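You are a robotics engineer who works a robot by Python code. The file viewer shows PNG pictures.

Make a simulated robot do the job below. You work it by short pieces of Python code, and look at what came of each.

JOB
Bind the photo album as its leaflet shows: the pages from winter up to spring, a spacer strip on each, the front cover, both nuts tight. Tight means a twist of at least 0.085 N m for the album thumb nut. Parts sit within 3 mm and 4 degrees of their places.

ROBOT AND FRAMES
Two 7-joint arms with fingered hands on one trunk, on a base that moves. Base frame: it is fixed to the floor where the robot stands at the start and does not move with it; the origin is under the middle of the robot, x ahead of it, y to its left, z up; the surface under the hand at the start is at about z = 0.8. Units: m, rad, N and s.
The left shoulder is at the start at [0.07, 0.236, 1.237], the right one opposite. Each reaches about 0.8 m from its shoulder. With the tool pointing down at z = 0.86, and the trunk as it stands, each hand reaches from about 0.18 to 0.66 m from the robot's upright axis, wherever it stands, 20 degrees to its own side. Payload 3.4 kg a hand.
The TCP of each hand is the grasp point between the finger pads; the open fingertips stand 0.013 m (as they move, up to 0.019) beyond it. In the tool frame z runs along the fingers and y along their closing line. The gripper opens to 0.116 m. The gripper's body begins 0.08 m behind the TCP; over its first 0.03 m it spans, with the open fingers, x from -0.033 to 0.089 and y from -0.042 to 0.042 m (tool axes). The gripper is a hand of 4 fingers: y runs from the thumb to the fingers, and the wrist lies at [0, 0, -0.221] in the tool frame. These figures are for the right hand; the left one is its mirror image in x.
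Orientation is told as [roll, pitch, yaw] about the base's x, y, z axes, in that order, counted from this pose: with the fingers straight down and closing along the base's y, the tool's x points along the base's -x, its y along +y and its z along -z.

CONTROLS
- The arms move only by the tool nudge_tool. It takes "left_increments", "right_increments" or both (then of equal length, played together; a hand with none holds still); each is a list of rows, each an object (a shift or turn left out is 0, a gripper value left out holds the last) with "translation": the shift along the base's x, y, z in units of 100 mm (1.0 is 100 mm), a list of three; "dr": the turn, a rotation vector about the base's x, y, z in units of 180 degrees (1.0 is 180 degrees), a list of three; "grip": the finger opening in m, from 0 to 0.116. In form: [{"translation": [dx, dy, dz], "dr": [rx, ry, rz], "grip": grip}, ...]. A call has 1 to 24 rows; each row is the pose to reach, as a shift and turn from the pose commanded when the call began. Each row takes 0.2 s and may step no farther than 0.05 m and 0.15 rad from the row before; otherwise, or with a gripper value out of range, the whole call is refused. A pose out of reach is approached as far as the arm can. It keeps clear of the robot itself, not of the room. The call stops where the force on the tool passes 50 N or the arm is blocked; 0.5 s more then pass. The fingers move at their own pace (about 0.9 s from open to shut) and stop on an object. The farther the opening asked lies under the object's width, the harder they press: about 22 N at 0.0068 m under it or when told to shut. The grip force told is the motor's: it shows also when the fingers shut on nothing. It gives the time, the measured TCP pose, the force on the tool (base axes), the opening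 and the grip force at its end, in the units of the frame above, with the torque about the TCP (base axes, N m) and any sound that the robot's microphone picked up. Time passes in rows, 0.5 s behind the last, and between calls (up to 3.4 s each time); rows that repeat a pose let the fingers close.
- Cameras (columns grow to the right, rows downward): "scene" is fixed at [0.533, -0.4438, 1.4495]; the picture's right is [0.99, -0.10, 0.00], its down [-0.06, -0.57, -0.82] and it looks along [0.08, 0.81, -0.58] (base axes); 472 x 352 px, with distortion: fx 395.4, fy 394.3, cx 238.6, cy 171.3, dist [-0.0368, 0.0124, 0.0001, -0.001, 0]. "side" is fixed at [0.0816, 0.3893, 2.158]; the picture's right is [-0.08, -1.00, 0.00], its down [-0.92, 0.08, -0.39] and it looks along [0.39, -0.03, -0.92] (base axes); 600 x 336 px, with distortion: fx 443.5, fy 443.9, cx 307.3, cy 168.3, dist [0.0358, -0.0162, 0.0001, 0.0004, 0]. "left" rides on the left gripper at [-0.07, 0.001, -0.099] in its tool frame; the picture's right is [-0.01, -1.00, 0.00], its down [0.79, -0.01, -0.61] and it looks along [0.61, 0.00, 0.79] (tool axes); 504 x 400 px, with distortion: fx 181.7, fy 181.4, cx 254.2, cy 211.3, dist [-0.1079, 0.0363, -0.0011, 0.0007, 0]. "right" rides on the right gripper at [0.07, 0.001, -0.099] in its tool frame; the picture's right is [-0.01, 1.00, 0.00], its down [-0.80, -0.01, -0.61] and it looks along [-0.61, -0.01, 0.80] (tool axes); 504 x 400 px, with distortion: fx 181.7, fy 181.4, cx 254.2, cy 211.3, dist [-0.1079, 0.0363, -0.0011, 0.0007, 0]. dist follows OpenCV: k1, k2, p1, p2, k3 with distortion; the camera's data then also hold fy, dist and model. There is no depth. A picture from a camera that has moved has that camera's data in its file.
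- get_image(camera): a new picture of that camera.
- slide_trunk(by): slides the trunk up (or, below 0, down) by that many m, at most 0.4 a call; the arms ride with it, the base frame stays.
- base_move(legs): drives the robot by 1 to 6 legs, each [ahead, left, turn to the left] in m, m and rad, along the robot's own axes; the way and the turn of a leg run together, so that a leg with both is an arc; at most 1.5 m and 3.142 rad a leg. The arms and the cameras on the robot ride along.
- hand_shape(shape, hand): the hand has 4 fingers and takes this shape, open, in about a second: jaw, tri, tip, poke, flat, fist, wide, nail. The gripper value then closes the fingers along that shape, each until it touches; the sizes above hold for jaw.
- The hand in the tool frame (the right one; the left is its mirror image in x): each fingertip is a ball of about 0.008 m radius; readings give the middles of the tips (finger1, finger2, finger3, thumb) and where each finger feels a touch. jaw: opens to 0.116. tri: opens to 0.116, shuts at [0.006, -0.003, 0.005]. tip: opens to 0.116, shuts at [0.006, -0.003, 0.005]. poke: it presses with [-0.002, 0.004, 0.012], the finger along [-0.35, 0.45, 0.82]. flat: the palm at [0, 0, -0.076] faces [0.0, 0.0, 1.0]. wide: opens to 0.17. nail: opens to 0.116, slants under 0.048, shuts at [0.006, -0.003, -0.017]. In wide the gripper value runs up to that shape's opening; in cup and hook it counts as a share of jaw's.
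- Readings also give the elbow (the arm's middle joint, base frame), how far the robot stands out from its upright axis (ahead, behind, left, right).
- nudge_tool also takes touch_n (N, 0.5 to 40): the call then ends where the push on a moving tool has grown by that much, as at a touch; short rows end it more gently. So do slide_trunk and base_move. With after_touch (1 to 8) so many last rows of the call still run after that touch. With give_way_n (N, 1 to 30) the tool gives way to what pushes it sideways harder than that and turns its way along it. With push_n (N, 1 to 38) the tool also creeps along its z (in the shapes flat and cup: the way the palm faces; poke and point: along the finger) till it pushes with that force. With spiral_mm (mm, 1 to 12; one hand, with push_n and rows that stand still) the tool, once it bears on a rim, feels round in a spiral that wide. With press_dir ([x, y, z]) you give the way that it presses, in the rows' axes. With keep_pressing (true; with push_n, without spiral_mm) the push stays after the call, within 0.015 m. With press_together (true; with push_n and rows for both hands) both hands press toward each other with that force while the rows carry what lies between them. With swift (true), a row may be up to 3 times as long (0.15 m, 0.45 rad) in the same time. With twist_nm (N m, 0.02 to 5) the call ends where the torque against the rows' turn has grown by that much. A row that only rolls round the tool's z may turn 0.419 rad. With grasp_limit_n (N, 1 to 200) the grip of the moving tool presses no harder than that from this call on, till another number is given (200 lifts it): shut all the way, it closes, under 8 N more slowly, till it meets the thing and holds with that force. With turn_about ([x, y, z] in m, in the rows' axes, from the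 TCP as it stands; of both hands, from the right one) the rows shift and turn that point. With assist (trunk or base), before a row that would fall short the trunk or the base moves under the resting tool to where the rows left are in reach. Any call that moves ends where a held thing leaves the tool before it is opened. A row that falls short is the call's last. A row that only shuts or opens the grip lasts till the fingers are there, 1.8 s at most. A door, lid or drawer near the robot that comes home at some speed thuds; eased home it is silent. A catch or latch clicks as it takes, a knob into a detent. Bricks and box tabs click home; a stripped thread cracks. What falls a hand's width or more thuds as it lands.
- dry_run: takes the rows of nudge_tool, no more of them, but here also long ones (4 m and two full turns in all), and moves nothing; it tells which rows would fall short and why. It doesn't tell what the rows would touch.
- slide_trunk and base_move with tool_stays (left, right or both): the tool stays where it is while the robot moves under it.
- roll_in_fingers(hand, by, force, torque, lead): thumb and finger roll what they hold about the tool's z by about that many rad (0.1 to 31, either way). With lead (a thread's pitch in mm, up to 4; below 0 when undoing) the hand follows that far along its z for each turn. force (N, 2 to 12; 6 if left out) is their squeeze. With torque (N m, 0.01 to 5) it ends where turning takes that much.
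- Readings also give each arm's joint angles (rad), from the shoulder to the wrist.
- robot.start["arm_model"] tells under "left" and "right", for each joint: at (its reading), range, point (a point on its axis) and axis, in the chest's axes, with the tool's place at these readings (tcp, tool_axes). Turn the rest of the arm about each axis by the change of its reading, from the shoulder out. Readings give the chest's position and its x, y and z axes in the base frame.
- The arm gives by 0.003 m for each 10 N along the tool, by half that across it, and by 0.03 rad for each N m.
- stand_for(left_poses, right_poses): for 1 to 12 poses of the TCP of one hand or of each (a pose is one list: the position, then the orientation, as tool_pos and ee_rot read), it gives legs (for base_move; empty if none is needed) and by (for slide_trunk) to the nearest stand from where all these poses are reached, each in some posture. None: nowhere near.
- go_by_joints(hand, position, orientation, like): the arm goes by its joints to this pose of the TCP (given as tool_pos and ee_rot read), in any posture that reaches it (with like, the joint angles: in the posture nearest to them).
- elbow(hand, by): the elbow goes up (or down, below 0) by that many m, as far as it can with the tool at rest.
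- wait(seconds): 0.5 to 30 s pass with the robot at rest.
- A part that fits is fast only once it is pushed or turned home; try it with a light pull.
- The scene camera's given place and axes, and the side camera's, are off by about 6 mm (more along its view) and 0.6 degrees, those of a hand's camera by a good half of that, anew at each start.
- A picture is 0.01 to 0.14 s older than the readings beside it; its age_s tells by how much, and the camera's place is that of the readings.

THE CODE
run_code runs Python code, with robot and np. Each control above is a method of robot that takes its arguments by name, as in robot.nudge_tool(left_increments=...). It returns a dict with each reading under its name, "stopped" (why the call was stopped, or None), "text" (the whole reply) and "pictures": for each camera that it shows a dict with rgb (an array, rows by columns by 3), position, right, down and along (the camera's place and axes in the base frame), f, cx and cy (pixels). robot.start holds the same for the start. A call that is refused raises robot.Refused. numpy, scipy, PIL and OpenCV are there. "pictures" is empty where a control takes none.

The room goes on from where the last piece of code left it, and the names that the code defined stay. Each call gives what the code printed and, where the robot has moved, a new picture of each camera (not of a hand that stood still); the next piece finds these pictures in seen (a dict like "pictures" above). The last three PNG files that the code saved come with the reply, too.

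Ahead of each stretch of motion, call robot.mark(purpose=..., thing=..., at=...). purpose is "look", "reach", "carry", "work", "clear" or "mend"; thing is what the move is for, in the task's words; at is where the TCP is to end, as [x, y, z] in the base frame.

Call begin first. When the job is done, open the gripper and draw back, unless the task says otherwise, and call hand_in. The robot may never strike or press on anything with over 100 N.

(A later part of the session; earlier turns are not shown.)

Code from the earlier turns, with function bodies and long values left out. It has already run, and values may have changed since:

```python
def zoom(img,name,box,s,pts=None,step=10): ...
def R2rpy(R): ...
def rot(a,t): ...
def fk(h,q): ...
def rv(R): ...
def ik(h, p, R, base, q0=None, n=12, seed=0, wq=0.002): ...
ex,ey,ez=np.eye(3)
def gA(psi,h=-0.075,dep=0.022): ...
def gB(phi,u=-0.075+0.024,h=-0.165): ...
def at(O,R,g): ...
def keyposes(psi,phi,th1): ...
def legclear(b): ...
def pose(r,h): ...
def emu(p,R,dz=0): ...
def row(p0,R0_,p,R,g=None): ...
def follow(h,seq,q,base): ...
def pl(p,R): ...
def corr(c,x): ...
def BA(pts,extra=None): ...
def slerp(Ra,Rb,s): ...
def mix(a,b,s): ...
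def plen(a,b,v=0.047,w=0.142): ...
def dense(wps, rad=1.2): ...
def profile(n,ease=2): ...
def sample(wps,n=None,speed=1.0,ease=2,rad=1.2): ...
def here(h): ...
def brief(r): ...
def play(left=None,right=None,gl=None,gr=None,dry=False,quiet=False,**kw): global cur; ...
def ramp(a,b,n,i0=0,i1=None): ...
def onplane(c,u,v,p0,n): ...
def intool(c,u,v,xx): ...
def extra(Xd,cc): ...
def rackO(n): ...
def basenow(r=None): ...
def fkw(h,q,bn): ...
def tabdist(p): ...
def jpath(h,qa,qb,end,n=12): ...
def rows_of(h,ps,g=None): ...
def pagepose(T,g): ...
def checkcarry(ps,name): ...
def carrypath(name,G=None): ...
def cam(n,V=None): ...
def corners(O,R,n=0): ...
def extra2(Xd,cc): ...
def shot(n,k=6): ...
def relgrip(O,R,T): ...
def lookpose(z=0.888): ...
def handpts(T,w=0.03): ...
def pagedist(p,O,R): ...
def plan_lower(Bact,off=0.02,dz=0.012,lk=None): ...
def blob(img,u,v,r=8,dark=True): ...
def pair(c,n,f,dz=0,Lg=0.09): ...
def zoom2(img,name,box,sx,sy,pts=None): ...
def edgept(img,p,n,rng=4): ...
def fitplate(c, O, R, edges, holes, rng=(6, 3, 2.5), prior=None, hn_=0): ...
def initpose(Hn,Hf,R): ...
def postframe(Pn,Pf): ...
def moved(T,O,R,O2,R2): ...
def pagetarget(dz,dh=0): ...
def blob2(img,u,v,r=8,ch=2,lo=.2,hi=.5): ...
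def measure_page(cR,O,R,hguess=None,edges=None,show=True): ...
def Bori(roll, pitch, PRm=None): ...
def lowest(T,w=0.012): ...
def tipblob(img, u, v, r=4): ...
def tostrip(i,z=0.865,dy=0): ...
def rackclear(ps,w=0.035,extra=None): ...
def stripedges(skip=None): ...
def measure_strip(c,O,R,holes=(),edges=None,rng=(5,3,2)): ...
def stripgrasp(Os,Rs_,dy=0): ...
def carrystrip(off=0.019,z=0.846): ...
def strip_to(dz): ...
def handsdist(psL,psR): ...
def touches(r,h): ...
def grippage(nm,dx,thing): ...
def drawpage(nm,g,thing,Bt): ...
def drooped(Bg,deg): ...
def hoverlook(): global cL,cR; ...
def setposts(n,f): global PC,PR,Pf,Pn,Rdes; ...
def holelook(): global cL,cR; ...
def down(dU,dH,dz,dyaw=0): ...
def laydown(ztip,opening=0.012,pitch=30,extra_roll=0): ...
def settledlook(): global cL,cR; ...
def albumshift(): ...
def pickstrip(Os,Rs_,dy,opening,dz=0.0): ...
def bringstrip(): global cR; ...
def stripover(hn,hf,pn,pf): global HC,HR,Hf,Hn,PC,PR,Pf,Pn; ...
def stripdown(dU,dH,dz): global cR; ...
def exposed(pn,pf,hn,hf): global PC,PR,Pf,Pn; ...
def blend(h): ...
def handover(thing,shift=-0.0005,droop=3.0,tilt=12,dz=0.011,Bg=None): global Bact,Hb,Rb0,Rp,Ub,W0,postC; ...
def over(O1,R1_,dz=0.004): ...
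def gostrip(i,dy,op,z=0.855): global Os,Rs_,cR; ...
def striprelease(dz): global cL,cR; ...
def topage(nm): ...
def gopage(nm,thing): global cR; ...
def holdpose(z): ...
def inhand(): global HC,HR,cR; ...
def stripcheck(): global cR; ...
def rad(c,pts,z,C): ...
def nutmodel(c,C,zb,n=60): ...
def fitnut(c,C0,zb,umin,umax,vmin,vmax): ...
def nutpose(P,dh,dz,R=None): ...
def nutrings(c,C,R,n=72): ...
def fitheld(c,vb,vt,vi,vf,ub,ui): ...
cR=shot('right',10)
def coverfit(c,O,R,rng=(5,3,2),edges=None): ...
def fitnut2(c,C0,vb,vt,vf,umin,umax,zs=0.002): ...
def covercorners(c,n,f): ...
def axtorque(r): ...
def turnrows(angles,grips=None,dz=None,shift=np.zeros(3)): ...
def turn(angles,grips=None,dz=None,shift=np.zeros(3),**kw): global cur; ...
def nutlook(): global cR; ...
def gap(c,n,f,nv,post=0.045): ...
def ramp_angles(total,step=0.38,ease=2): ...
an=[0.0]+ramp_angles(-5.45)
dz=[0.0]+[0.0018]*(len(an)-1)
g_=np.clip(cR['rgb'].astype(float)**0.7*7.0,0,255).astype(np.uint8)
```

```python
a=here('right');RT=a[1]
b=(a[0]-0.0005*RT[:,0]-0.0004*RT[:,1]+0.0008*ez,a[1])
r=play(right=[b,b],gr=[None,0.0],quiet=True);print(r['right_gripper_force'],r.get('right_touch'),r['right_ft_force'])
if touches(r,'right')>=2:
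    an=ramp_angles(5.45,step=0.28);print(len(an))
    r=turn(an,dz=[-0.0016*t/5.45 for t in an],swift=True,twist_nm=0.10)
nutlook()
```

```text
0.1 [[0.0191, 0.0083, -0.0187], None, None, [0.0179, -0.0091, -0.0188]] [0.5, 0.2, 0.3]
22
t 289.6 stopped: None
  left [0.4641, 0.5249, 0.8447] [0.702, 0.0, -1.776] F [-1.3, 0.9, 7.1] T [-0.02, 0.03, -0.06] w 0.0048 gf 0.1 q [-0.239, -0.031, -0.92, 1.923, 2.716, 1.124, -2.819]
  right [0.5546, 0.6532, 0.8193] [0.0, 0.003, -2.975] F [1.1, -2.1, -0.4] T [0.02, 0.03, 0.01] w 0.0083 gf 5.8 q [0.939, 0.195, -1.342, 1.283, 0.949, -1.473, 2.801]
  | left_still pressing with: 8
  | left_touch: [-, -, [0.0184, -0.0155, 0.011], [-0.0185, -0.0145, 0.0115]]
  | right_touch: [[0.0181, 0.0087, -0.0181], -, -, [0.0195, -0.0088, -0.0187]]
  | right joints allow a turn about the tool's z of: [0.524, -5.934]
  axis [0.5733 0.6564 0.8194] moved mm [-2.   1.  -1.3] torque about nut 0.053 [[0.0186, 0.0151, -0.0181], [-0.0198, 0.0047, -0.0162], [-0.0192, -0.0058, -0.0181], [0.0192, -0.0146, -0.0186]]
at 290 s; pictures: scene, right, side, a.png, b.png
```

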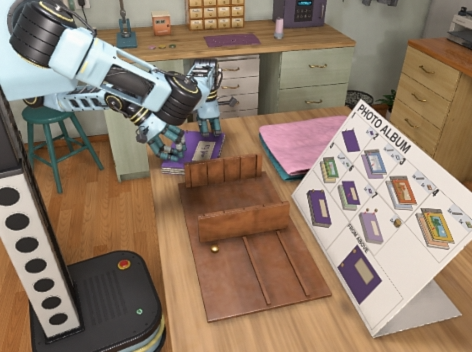

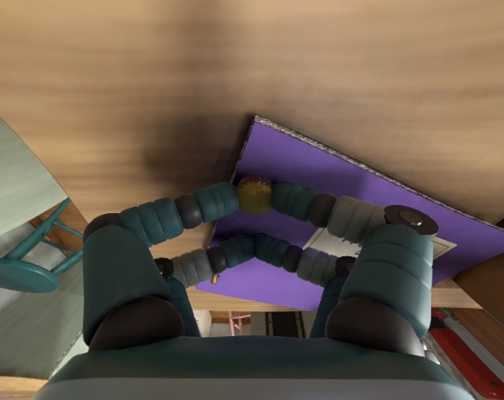

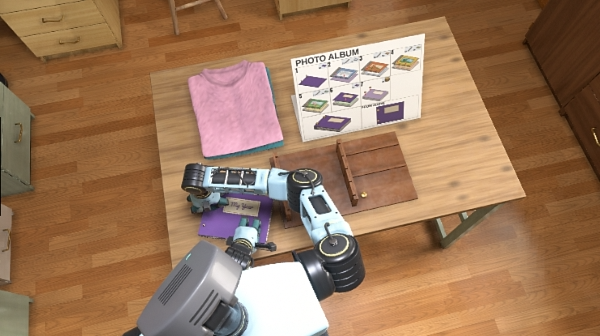

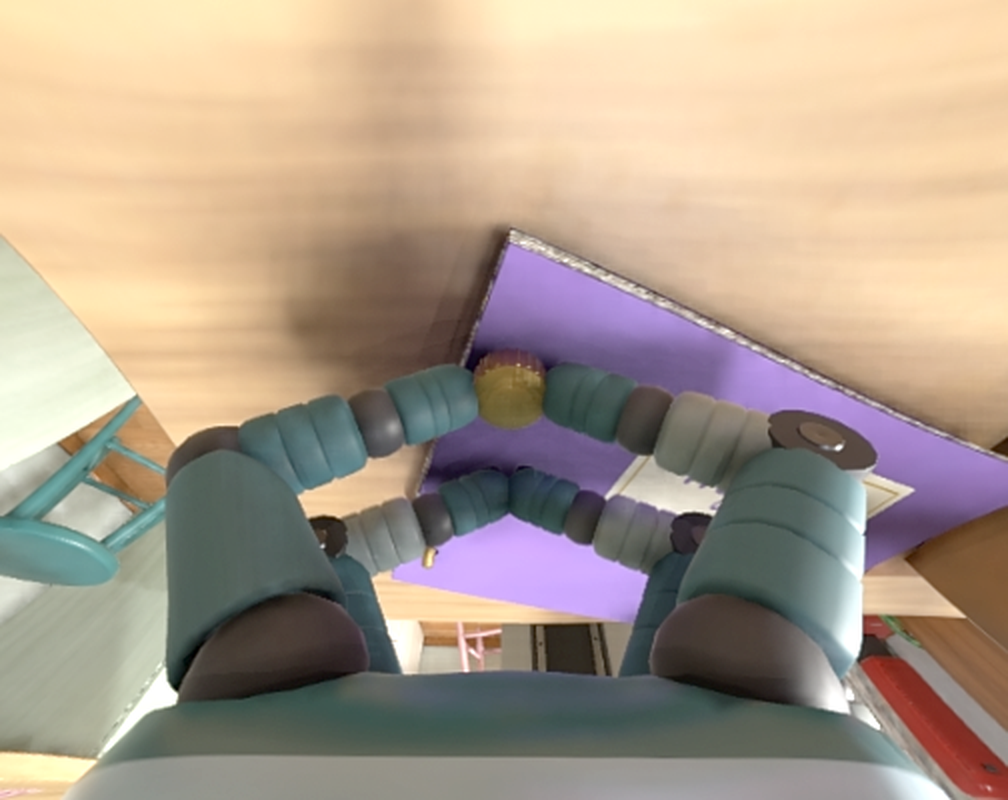

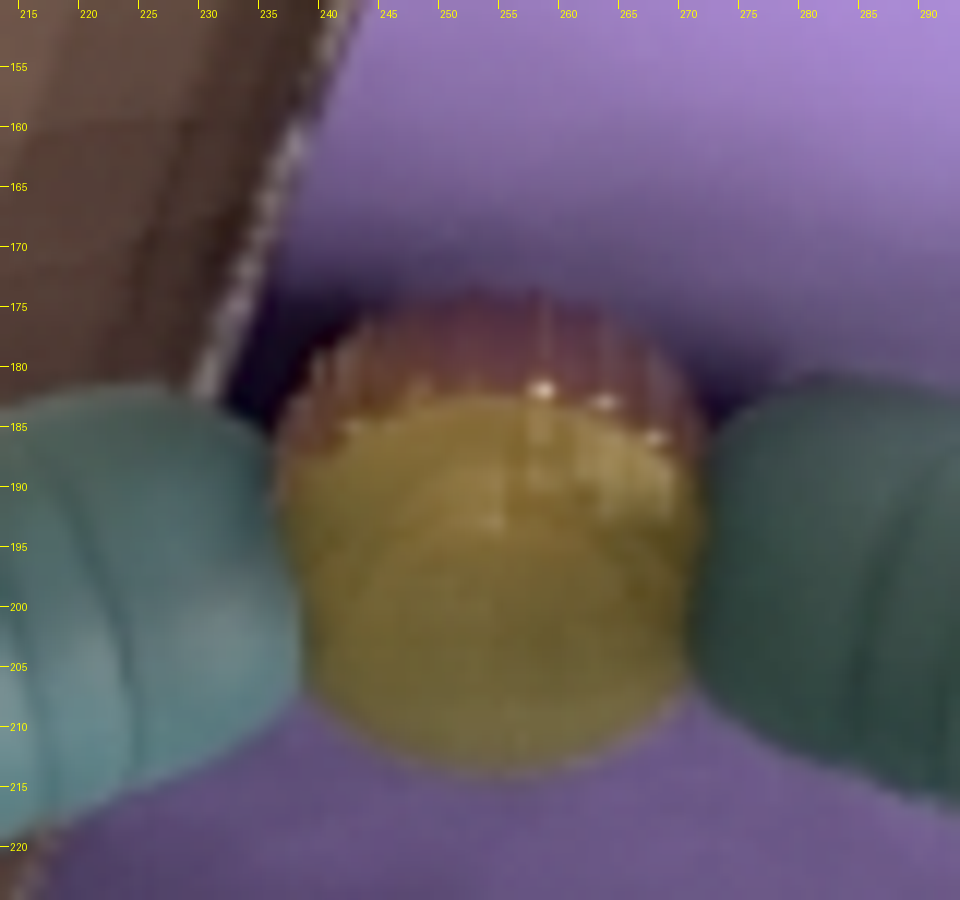

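```python
cA1=cR
g_=np.clip(cR['rgb'].astype(float)**0.7*7.0,0,255).astype(np.uint8)
zoom(g_,'a.png',(236,106,276,141),20,step=5);zoom(g_,'b.png',(185,265,225,300),20,step=5)
cS=shot('scene',12);zoom(cS['rgb'],'c.png',(175,105,235,165),16,step=5)
```

```text
at 290 s; pictures: a.png, b.png, c.png
```

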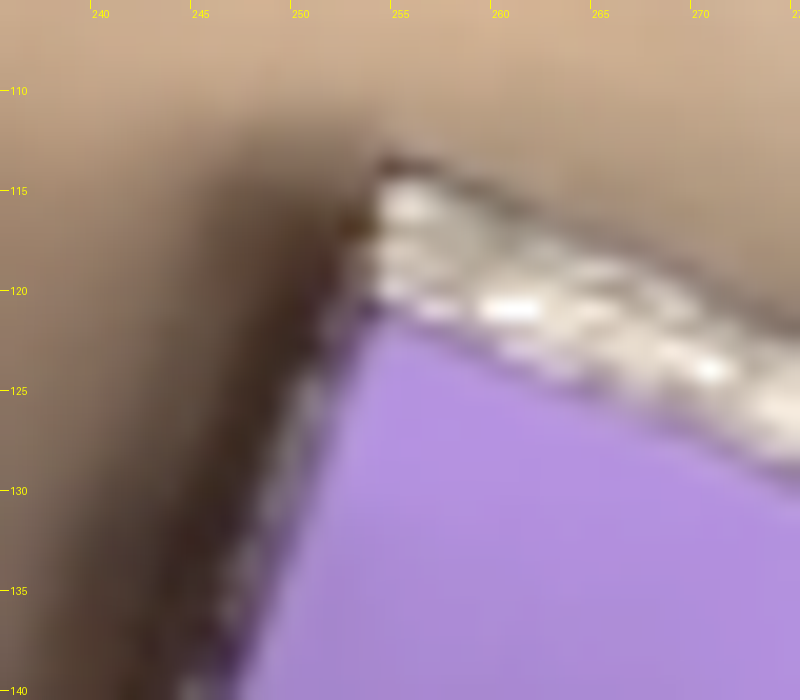

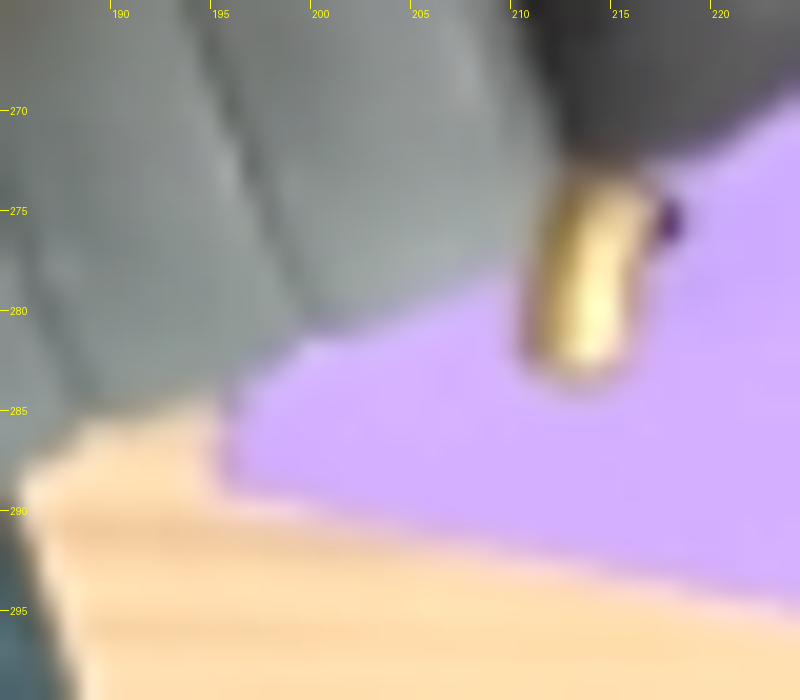

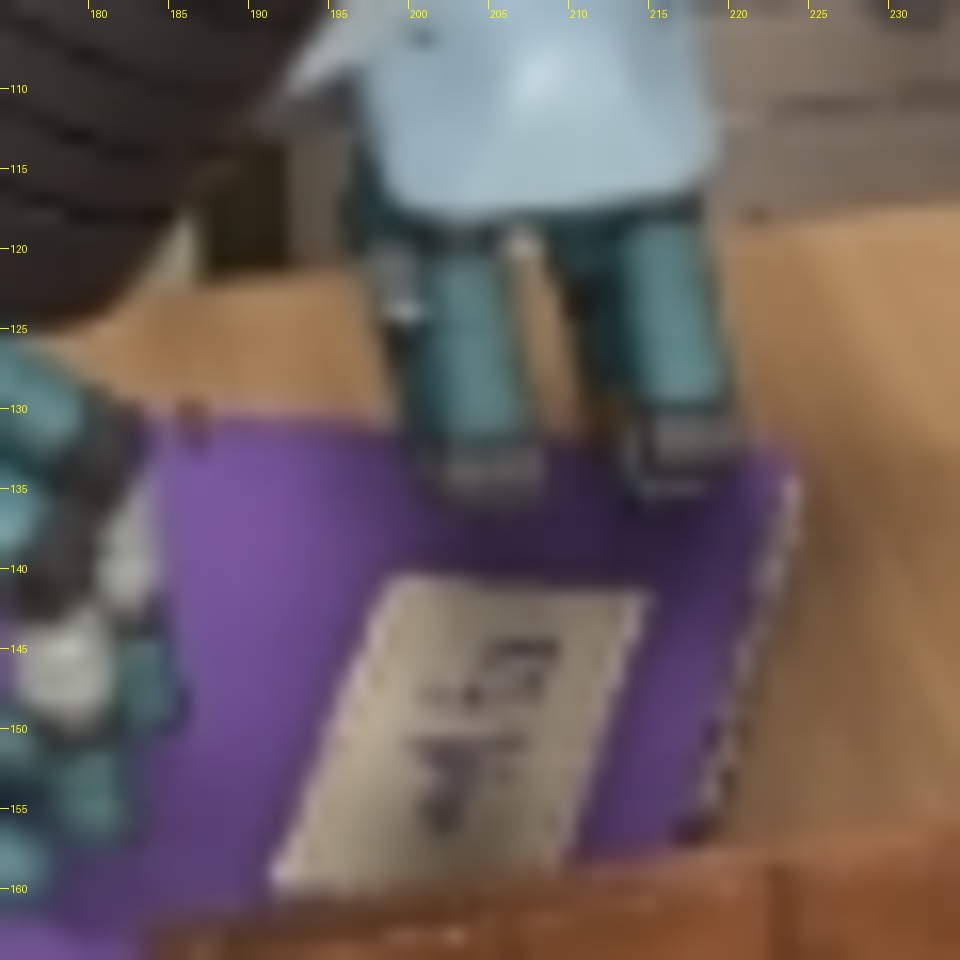

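```python
a=here('right');b=(a[0]+0.0015*ez,a[1])
r=play(right=[b,b,b])
cR=shot('right',10);g_=np.clip(cR['rgb'].astype(float)**0.7*7.0,0,255).astype(np.uint8);zoom(g_,'b.png',(214,150,294,225),12,step=5);zoom(g_,'a.png',(236,106,276,141),20,step=5)
```

```text
err right [-0.8 -0.1 -0.4] [-0.002  -0.0003 -0.    ]
t 290.2 stopped: None
  left [0.4643, 0.5249, 0.8447] [0.702, 0.0, -1.776] F [-1.3, 0.1, 8.2] T [0.03, 0.09, -0.03] w 0.0056 gf 0.1 q [-0.239, -0.031, -0.92, 1.923, 2.714, 1.124, -2.817]
  right [0.5538, 0.6531, 0.8204] [0.002, 0.003, -2.975] F [2.2, -0.5, 0.7] T [0.01, 0.09, 0.01] w 0.0083 gf 6.3 q [0.941, 0.197, -1.342, 1.286, 0.951, -1.477, 2.803]
  | left_mean force: [-0.31, 0.27, 8.41]
  | left_still pressing with: 8
  | left_touch: [-, -, [0.0197, -0.016, 0.0114], [-0.0186, -0.0145, 0.0119]]
  | right_mean force: [1.22, -0.56, 0.06]
  | right_touch: [[0.0177, 0.0088, -0.0175], -, -, [0.0191, -0.009, -0.0189]]
  | right joints allow a turn about the tool's z of: [0.524, -5.934]
at 290 s; pictures: scene, side, b.png, a.png
```

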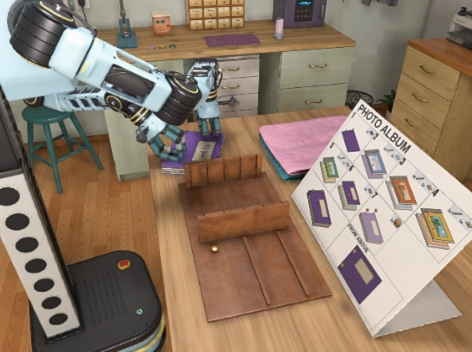

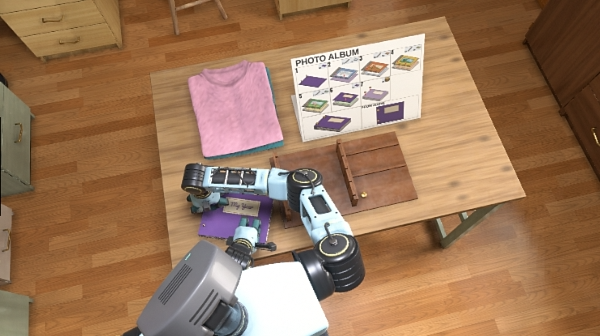

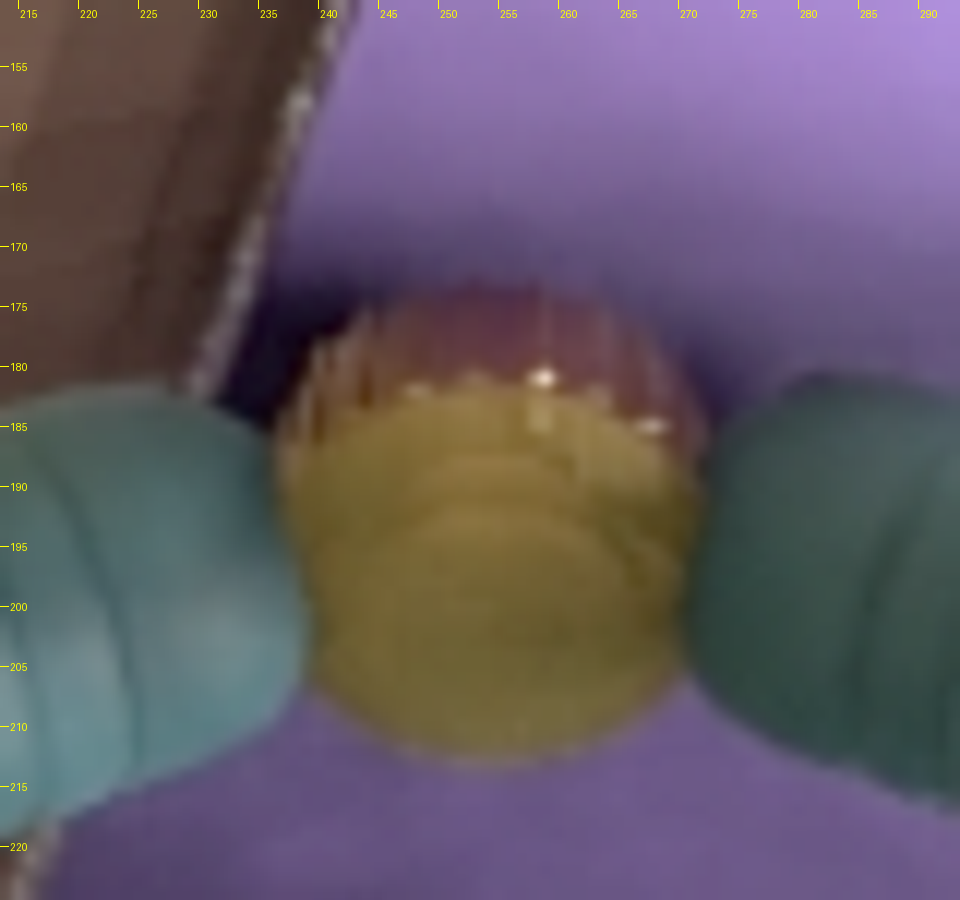

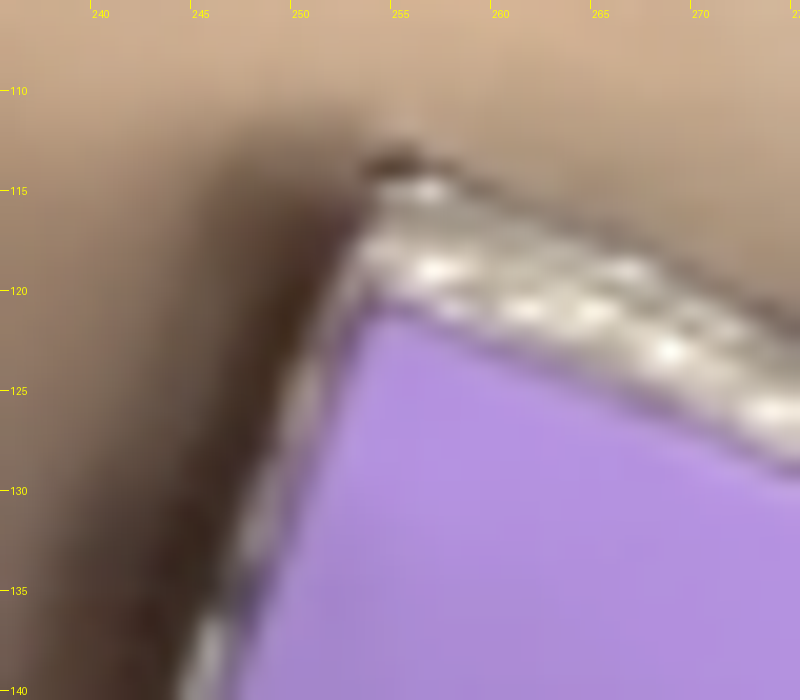

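```python
def windback(total=5.45,up_=0.0006,op=0.027):
    an=[0.0]+ramp_angles(-total,step=0.30);an+=[an[-1]]
    return turn(an,grips=[op]+[None]*(len(an)-1),dz=[0.0]+[up_]*(len(an)-1),swift=True)
def regrip(dx=0,dy=0,dz=0,**kw):
    a=here('right');RT=a[1];b=(a[0]+dx*RT[:,0]+dy*RT[:,1]+dz*ez,a[1])
    r=play(right=[b,b,b],gr=[None,0.0,0.0],quiet=True,**kw);print('grip',r['right_gripper_force'],r.get('right_touch'),r['right_ft_force'],r['right_fingertips']);return touches(r,'right')>=2
def stroke(total=5.45,lead=0.0008,tw=0.10):
    an=ramp_angles(total,step=0.28)
    return turn(an,dz=[-lead*t/total for t in an],swift=True,twist_nm=tw)
r=windback()
cW=shot('right',10);g_=np.clip(cW['rgb'].astype(float)**0.7*7.0,0,255).astype(np.uint8);zoom(g_,'c.png',(194,135,314,295),7,step=5)
if not r['stopped'] and regrip(-0.0004,-0.0003):
    r=stroke()
cR=shot('right',10);g_=np.clip(cR['rgb'].astype(float)**0.7*7.0,0,255).astype(np.uint8);zoom(g_,'b.png',(214,150,294,225),12,step=5);zoom(g_,'a.png',(185,106,276,300),6,step=5)
```

```text
t 296.0 stopped: None
  left [0.4641, 0.5249, 0.8447] [0.702, 0.0, -1.774] F [0.4, 0.1, 7.8] T [0.04, 0.05, 0.02] w 0.0062 gf 0.0 q [-0.239, -0.033, -0.92, 1.92, 2.71, 1.122, -2.815]
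  right [0.5594, 0.6675, 0.8192] [-0.001, 0.004, 2.471] F [-0.8, -0.1, -0.1] T [0.0, -0.01, 0.0] w 0.0267 gf 0.0 q [1.246, 0.141, -1.775, 1.201, 1.342, -1.232, -2.56]
  | left_still pressing with: 8
  | left_touch: [-, -, [0.0186, -0.0149, 0.0111], [-0.0184, -0.0144, 0.0105]]
  | right joints allow a turn about the tool's z of: [6.109, -0.349]
  axis [0.5743 0.6557 0.8193] moved mm [ 1.7 -0.6 -1.2] torque about nut 0.011 [[0.0184, 0.0198, -0.0176], [-0.0196, 0.0201, -0.0166], [-0.0192, -0.0217, -0.0167], [0.0187, -0.021, -0.0172]]
grip 5.9 [[0.0186, 0.0088, -0.0182], None, None, [0.02, -0.0087, -0.0185]] [-0.2, -0.6, -0.2] [[0.0188, 0.0149, -0.0163], [-0.0196, 0.0058, -0.0179], [-0.019, -0.0074, -0.0183], [0.0186, -0.0164, -0.0181]]
t 302.7 stopped: None
  left [0.4646, 0.5246, 0.8443] [0.702, 0.002, -1.774] F [0.4, 1.0, 7.7] T [0.07, 0.03, 0.05] w 0.008 gf 0.0 q [-0.239, -0.033, -0.92, 1.918, 2.71, 1.122, -2.815]
  right [0.556, 0.6523, 0.8201] [0.002, -0.003, -2.977] F [0.0, -2.6, -0.4] T [0.05, 0.02, -0.04] w 0.0088 gf 6.0 q [0.949, 0.197, -1.351, 1.281, 0.967, -1.471, 2.801]
  | left_still pressing with: 8
  | left_touch: [-, -, [0.0188, -0.0151, 0.0113], [-0.0183, -0.0164, 0.0104]]
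  | right_touch: [[0.019, 0.0081, -0.018], -, -, [0.0187, -0.0096, -0.0175]]
  | right joints allow a turn about the tool's z of: [0.524, -5.934]
  axis [0.5747 0.6554 0.82  ] moved mm [ 0.4 -0.7  1.3] torque about nut 0.009 [[0.019, 0.0147, -0.0186], [-0.019, 0.0049, -0.0173], [-0.019, -0.0074, -0.0183], [0.0194, -0.0152, -0.0177]]
at 303 s; pictures: scene, side, c.png, b.png, a.png
```

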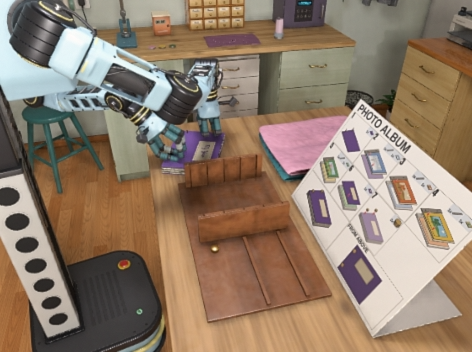

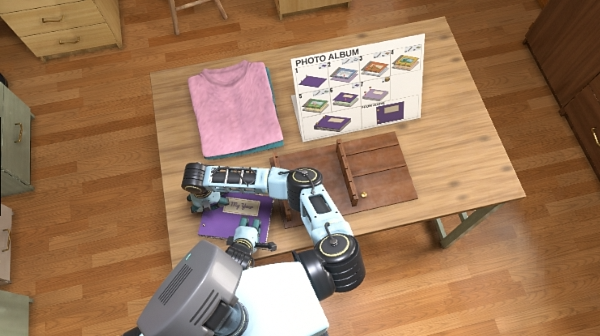

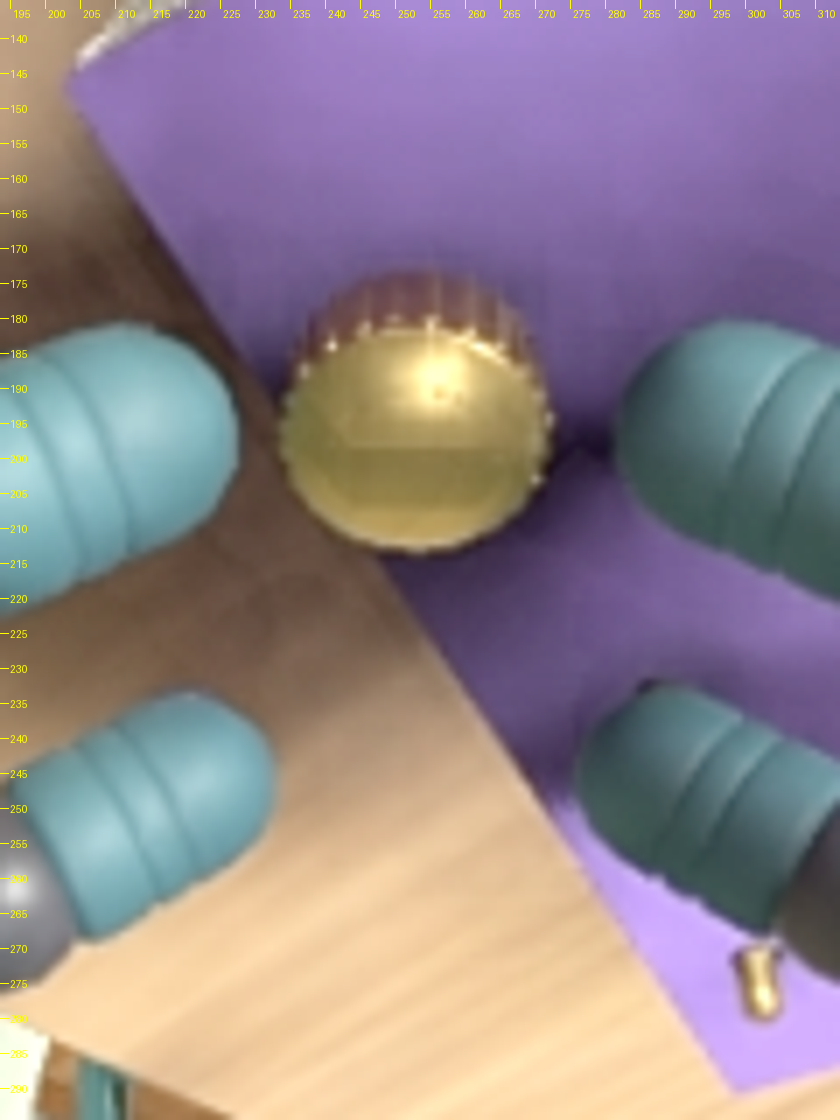

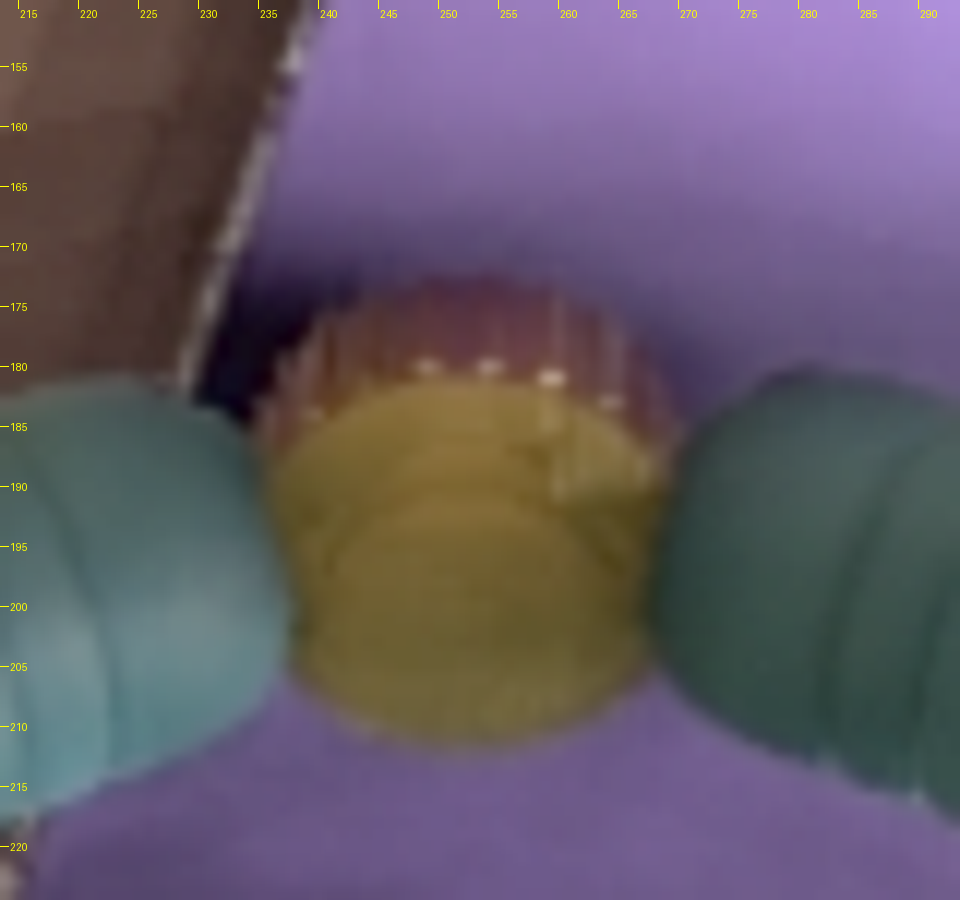

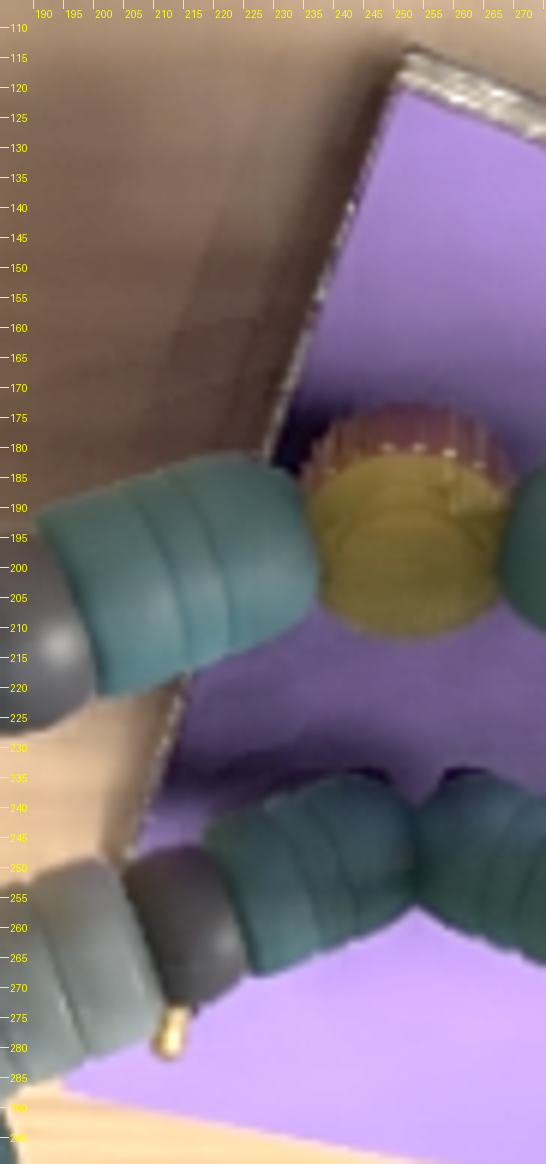

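```python
gap(cR,(194.6,287.3),(251.4,120.8),(172.2,180.0,212.4,233.6,271.6))
r=windback(up_=0.0003)
cW=shot('right',10);g_=np.clip(cW['rgb'].astype(float)**0.7*7.0,0,255).astype(np.uint8);zoom(g_,'c.png',(194,135,314,295),7,step=5)
if not r['stopped'] and regrip(0,0):
    r=stroke()
cR=shot('right',10);g_=np.clip(cR['rgb'].astype(float)**0.7*7.0,0,255).astype(np.uint8);zoom(g_,'b.png',(214,150,294,225),12,step=5);zoom(g_,'a.png',(185,106,276,300),6,step=5)
```

```text
hole [0.5745 0.6599 0.8258] -12.39 nut-hole mm [-1.4 -0.7  1.5] [ 0.05  0.09 -0.15 -0.14  0.14 -0.05] camera above cover 0.0866 above nut base 0.0851
    0 168.1 175.6 208.2 233.3 271.5
    0.002 169.8 177.5 210.4 232.9 271.8
    0.004 171.5 179.5 212.8 232.6 272.1
t 308.6 stopped: None
  left [0.4642, 0.5248, 0.8447] [0.702, 0.002, -1.774] F [-1.2, 0.1, 7.7] T [0.06, 0.03, 0.07] w 0.006 gf 0.0 q [-0.239, -0.033, -0.922, 1.918, 2.709, 1.122, -2.813]
  right [0.5583, 0.6689, 0.8201] [0.002, 0.004, 2.475] F [0.7, -0.3, -0.5] T [-0.01, -0.01, 0.01] w 0.0274 gf 0.0 q [1.25, 0.136, -1.784, 1.196, 1.349, -1.227, -2.56]
  | left_still pressing with: 8
  | left_touch: [-, -, [0.0197, -0.0156, 0.0114], [-0.0187, -0.0149, 0.0107]]
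  | right joints allow a turn about the tool's z of: [6.109, -0.349]
  axis [0.5732 0.6572 0.8202] moved mm [-1.5  1.7  0.1] torque about nut 0.006 [[0.0193, 0.0209, -0.0175], [-0.0185, 0.0223, -0.0172], [-0.0181, -0.0209, -0.0164], [0.0189, -0.0221, -0.0185]]
grip 4.9 [[0.0182, 0.009, -0.0165], None, None, [0.0203, -0.0092, -0.0175]] [0.1, 1.3, 0.2] [[0.0184, 0.016, -0.0175], [-0.0194, 0.0073, -0.0179], [-0.019, -0.0069, -0.0179], [0.0187, -0.0159, -0.0169]]
t 315.4 stopped: None
  left [0.4646, 0.5247, 0.8449] [0.7, 0.002, -1.774] F [-1.6, 0.7, 8.0] T [0.06, 0.02, 0.01] w 0.006 gf 0.0 q [-0.237, -0.035, -0.92, 1.918, 2.712, 1.124, -2.815]
  right [0.5559, 0.6537, 0.8201] [0.003, 0.003, -2.979] F [0.0, -1.8, 0.4] T [0.01, 0.02, -0.02] w 0.0088 gf 2.8 q [0.955, 0.195, -1.363, 1.278, 0.967, -1.466, 2.808]
  | left_still pressing with: 8
  | left_touch: [-, -, [0.0186, -0.0148, 0.0117], [-0.0184, -0.0151, 0.0107]]
  | right_touch: [[0.0177, 0.0092, -0.018], -, -, [0.0196, -0.0086, -0.0179]]
  | right joints allow a turn about the tool's z of: [0.524, -5.934]
  axis [0.5746 0.6568 0.8202] moved mm [ 1.4 -0.4  0. ] torque about nut 0.014 [[0.0188, 0.0148, -0.0178], [-0.0194, 0.0073, -0.0179], [-0.0186, -0.006, -0.0183], [0.0185, -0.0151, -0.017]]
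at 315 s; pictures: scene, side, c.png, b.png, a.png
```

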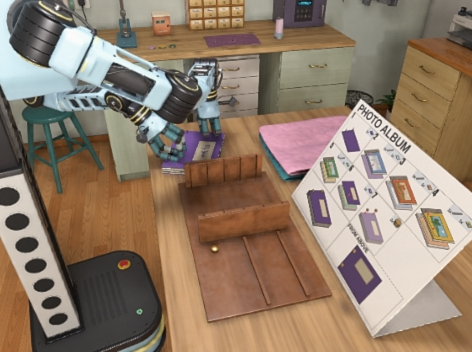

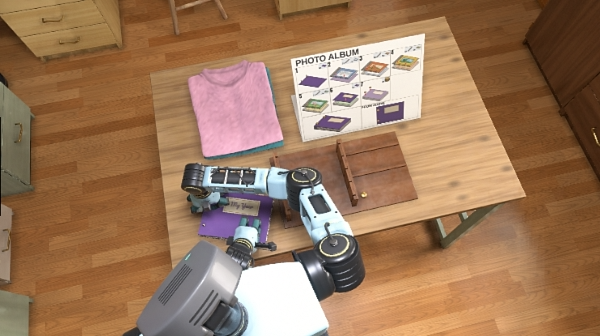

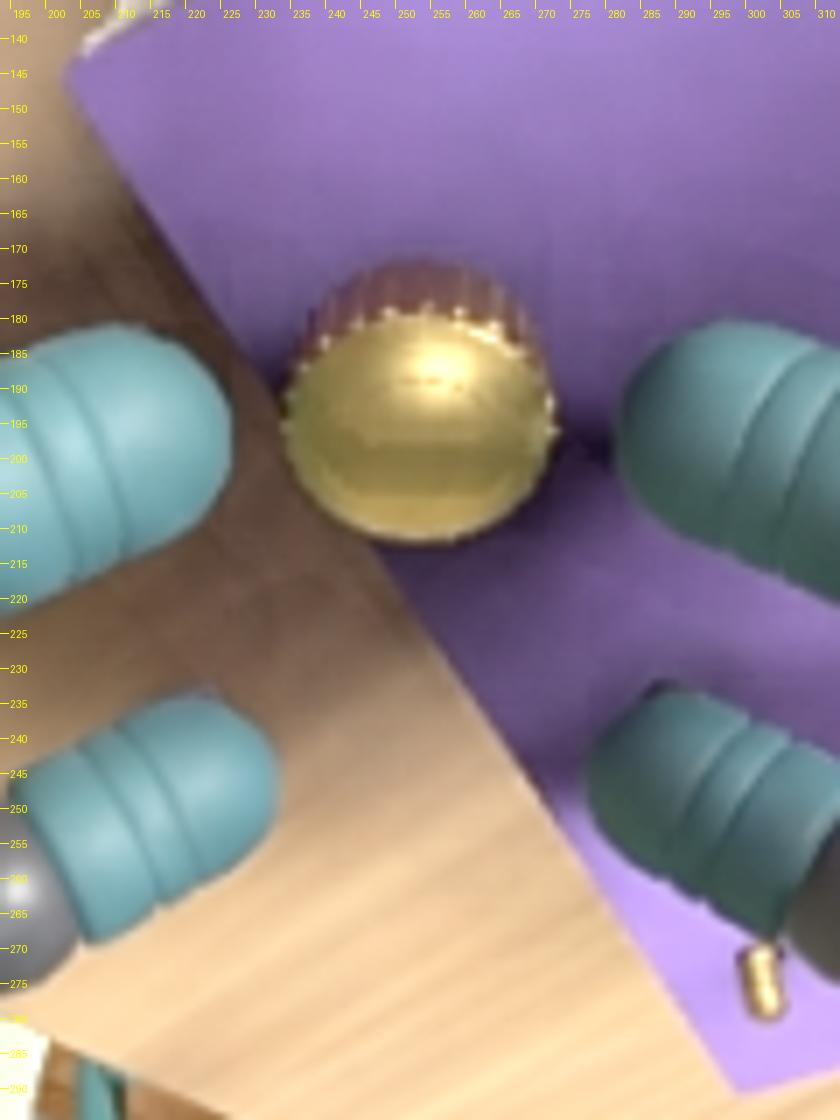

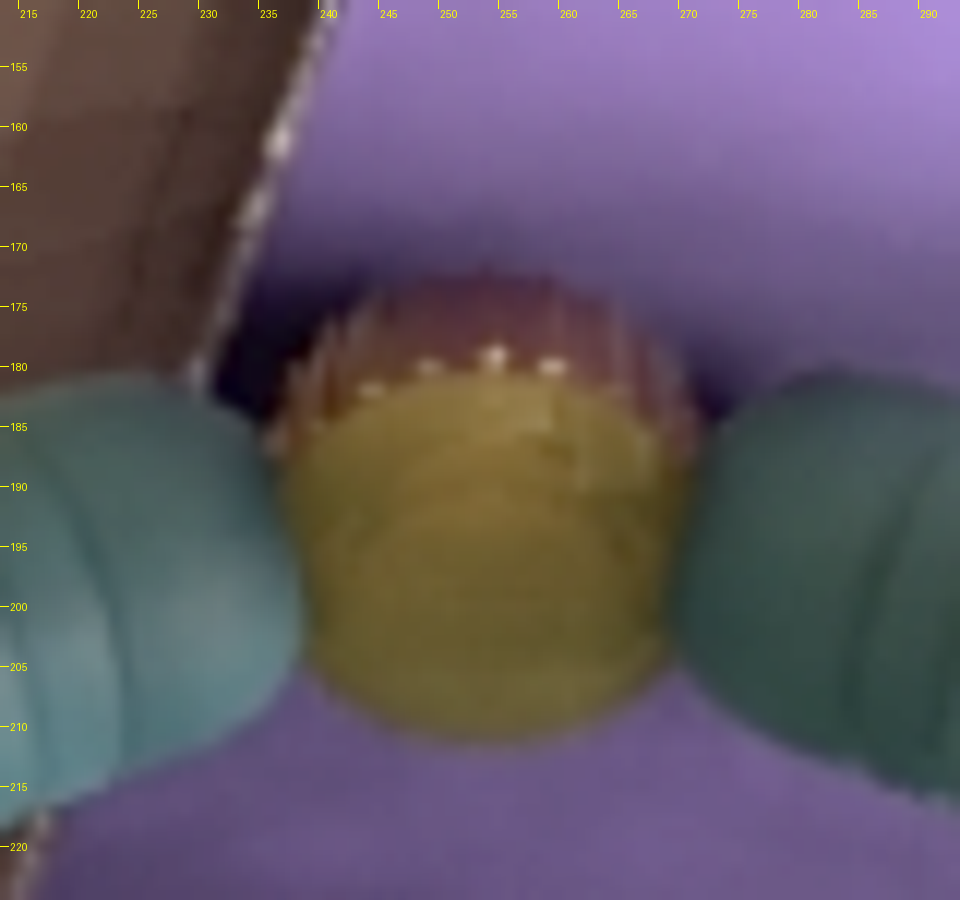

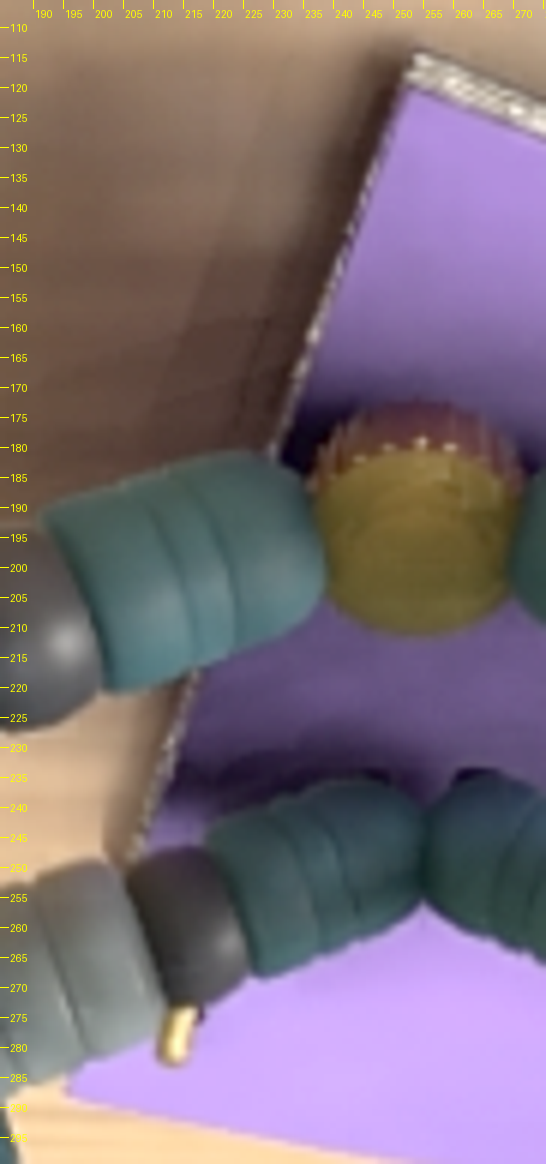

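```python
def stroke(total=5.45,lead=0.0008,tw=0.10,step=0.25):
    an=ramp_angles(total,step=step)
    return turn(an,dz=[-lead*t/total for t in an],swift=True,twist_nm=tw)
r=windback(up_=0.0002)
cW=shot('right',10);g_=np.clip(cW['rgb'].astype(float)**0.7*7.0,0,255).astype(np.uint8);zoom(g_,'c.png',(194,135,314,295),7,step=5)
if not r['stopped'] and regrip(0,0,grasp_limit_n=8):
    r=stroke(lead=0.0005)
cR=shot('right',10);g_=np.clip(cR['rgb'].astype(float)**0.7*7.0,0,255).astype(np.uint8);zoom(g_,'b.png',(214,150,294,225),12,step=5);zoom(g_,'a.png',(185,106,276,300),6,step=5)
```

```text
t 321.0 stopped: None
  left [0.4645, 0.5247, 0.8447] [0.702, 0.002, -1.774] F [0.2, 0.1, 8.1] T [0.01, 0.05, 0.05] w 0.0064 gf 0.0 q [-0.239, -0.033, -0.922, 1.92, 2.71, 1.122, -2.813]
  right [0.5597, 0.6662, 0.8193] [-0.001, 0.001, 2.473] F [-0.1, -0.3, -0.5] T [0.0, -0.02, 0.0] w 0.0269 gf 0.1 q [1.246, 0.14, -1.778, 1.194, 1.346, -1.225, -2.564]
  | left_still pressing with: 8
  | left_touch: [-, -, [0.019, -0.0148, 0.0106], [-0.0188, -0.0159, 0.0111]]
  | right joints allow a turn about the tool's z of: [6.109, -0.349]
  axis [0.5746 0.6544 0.8193] moved mm [-0.  -2.4 -0.8] torque about nut 0.006 [[0.0192, 0.0224, -0.0174], [-0.0187, 0.0212, -0.0171], [-0.019, -0.0211, -0.017], [0.0197, -0.0216, -0.0172]]
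grip 7.9 [[0.0182, 0.0088, -0.0181], None, None, [0.0194, -0.0092, -0.0175]] [0.3, 0.3, 0.6] [[0.0189, 0.015, -0.0172], [-0.0185, 0.0058, -0.0173], [-0.0189, -0.0068, -0.018], [0.019, -0.0164, -0.0182]]
t 328.1 stopped: None
  left [0.4645, 0.5249, 0.8446] [0.702, -0.002, -1.776] F [0.3, -1.0, 9.2] T [0.01, 0.03, -0.02] w 0.0065 gf 0.0 q [-0.237, -0.03, -0.92, 1.92, 2.717, 1.121, -2.815]
  right [0.5552, 0.6527, 0.8188] [0.0, 0.001, -2.979] F [0.5, -0.6, 0.6] T [0.03, 0.03, 0.01] w 0.0085 gf 7.5 q [0.951, 0.199, -1.36, 1.281, 0.969, -1.464, 2.806]
  | left_still pressing with: 8
  | left_touch: [-, -, [0.0183, -0.0154, 0.0102], [-0.0177, -0.015, 0.011]]
  | right_touch: [[0.0195, 0.0098, -0.0172], -, -, [0.0173, -0.0091, -0.0174]]
  | right joints allow a turn about the tool's z of: [0.524, -5.934]
  axis [0.5739 0.6558 0.8188] moved mm [-0.5  1.5 -0.3] torque about nut 0.023 [[0.0191, 0.0144, -0.017], [-0.0188, 0.0061, -0.019], [-0.019, -0.0052, -0.0189], [0.0189, -0.015, -0.017]]
at 328 s; pictures: scene, side, c.png, b.png, a.png
```

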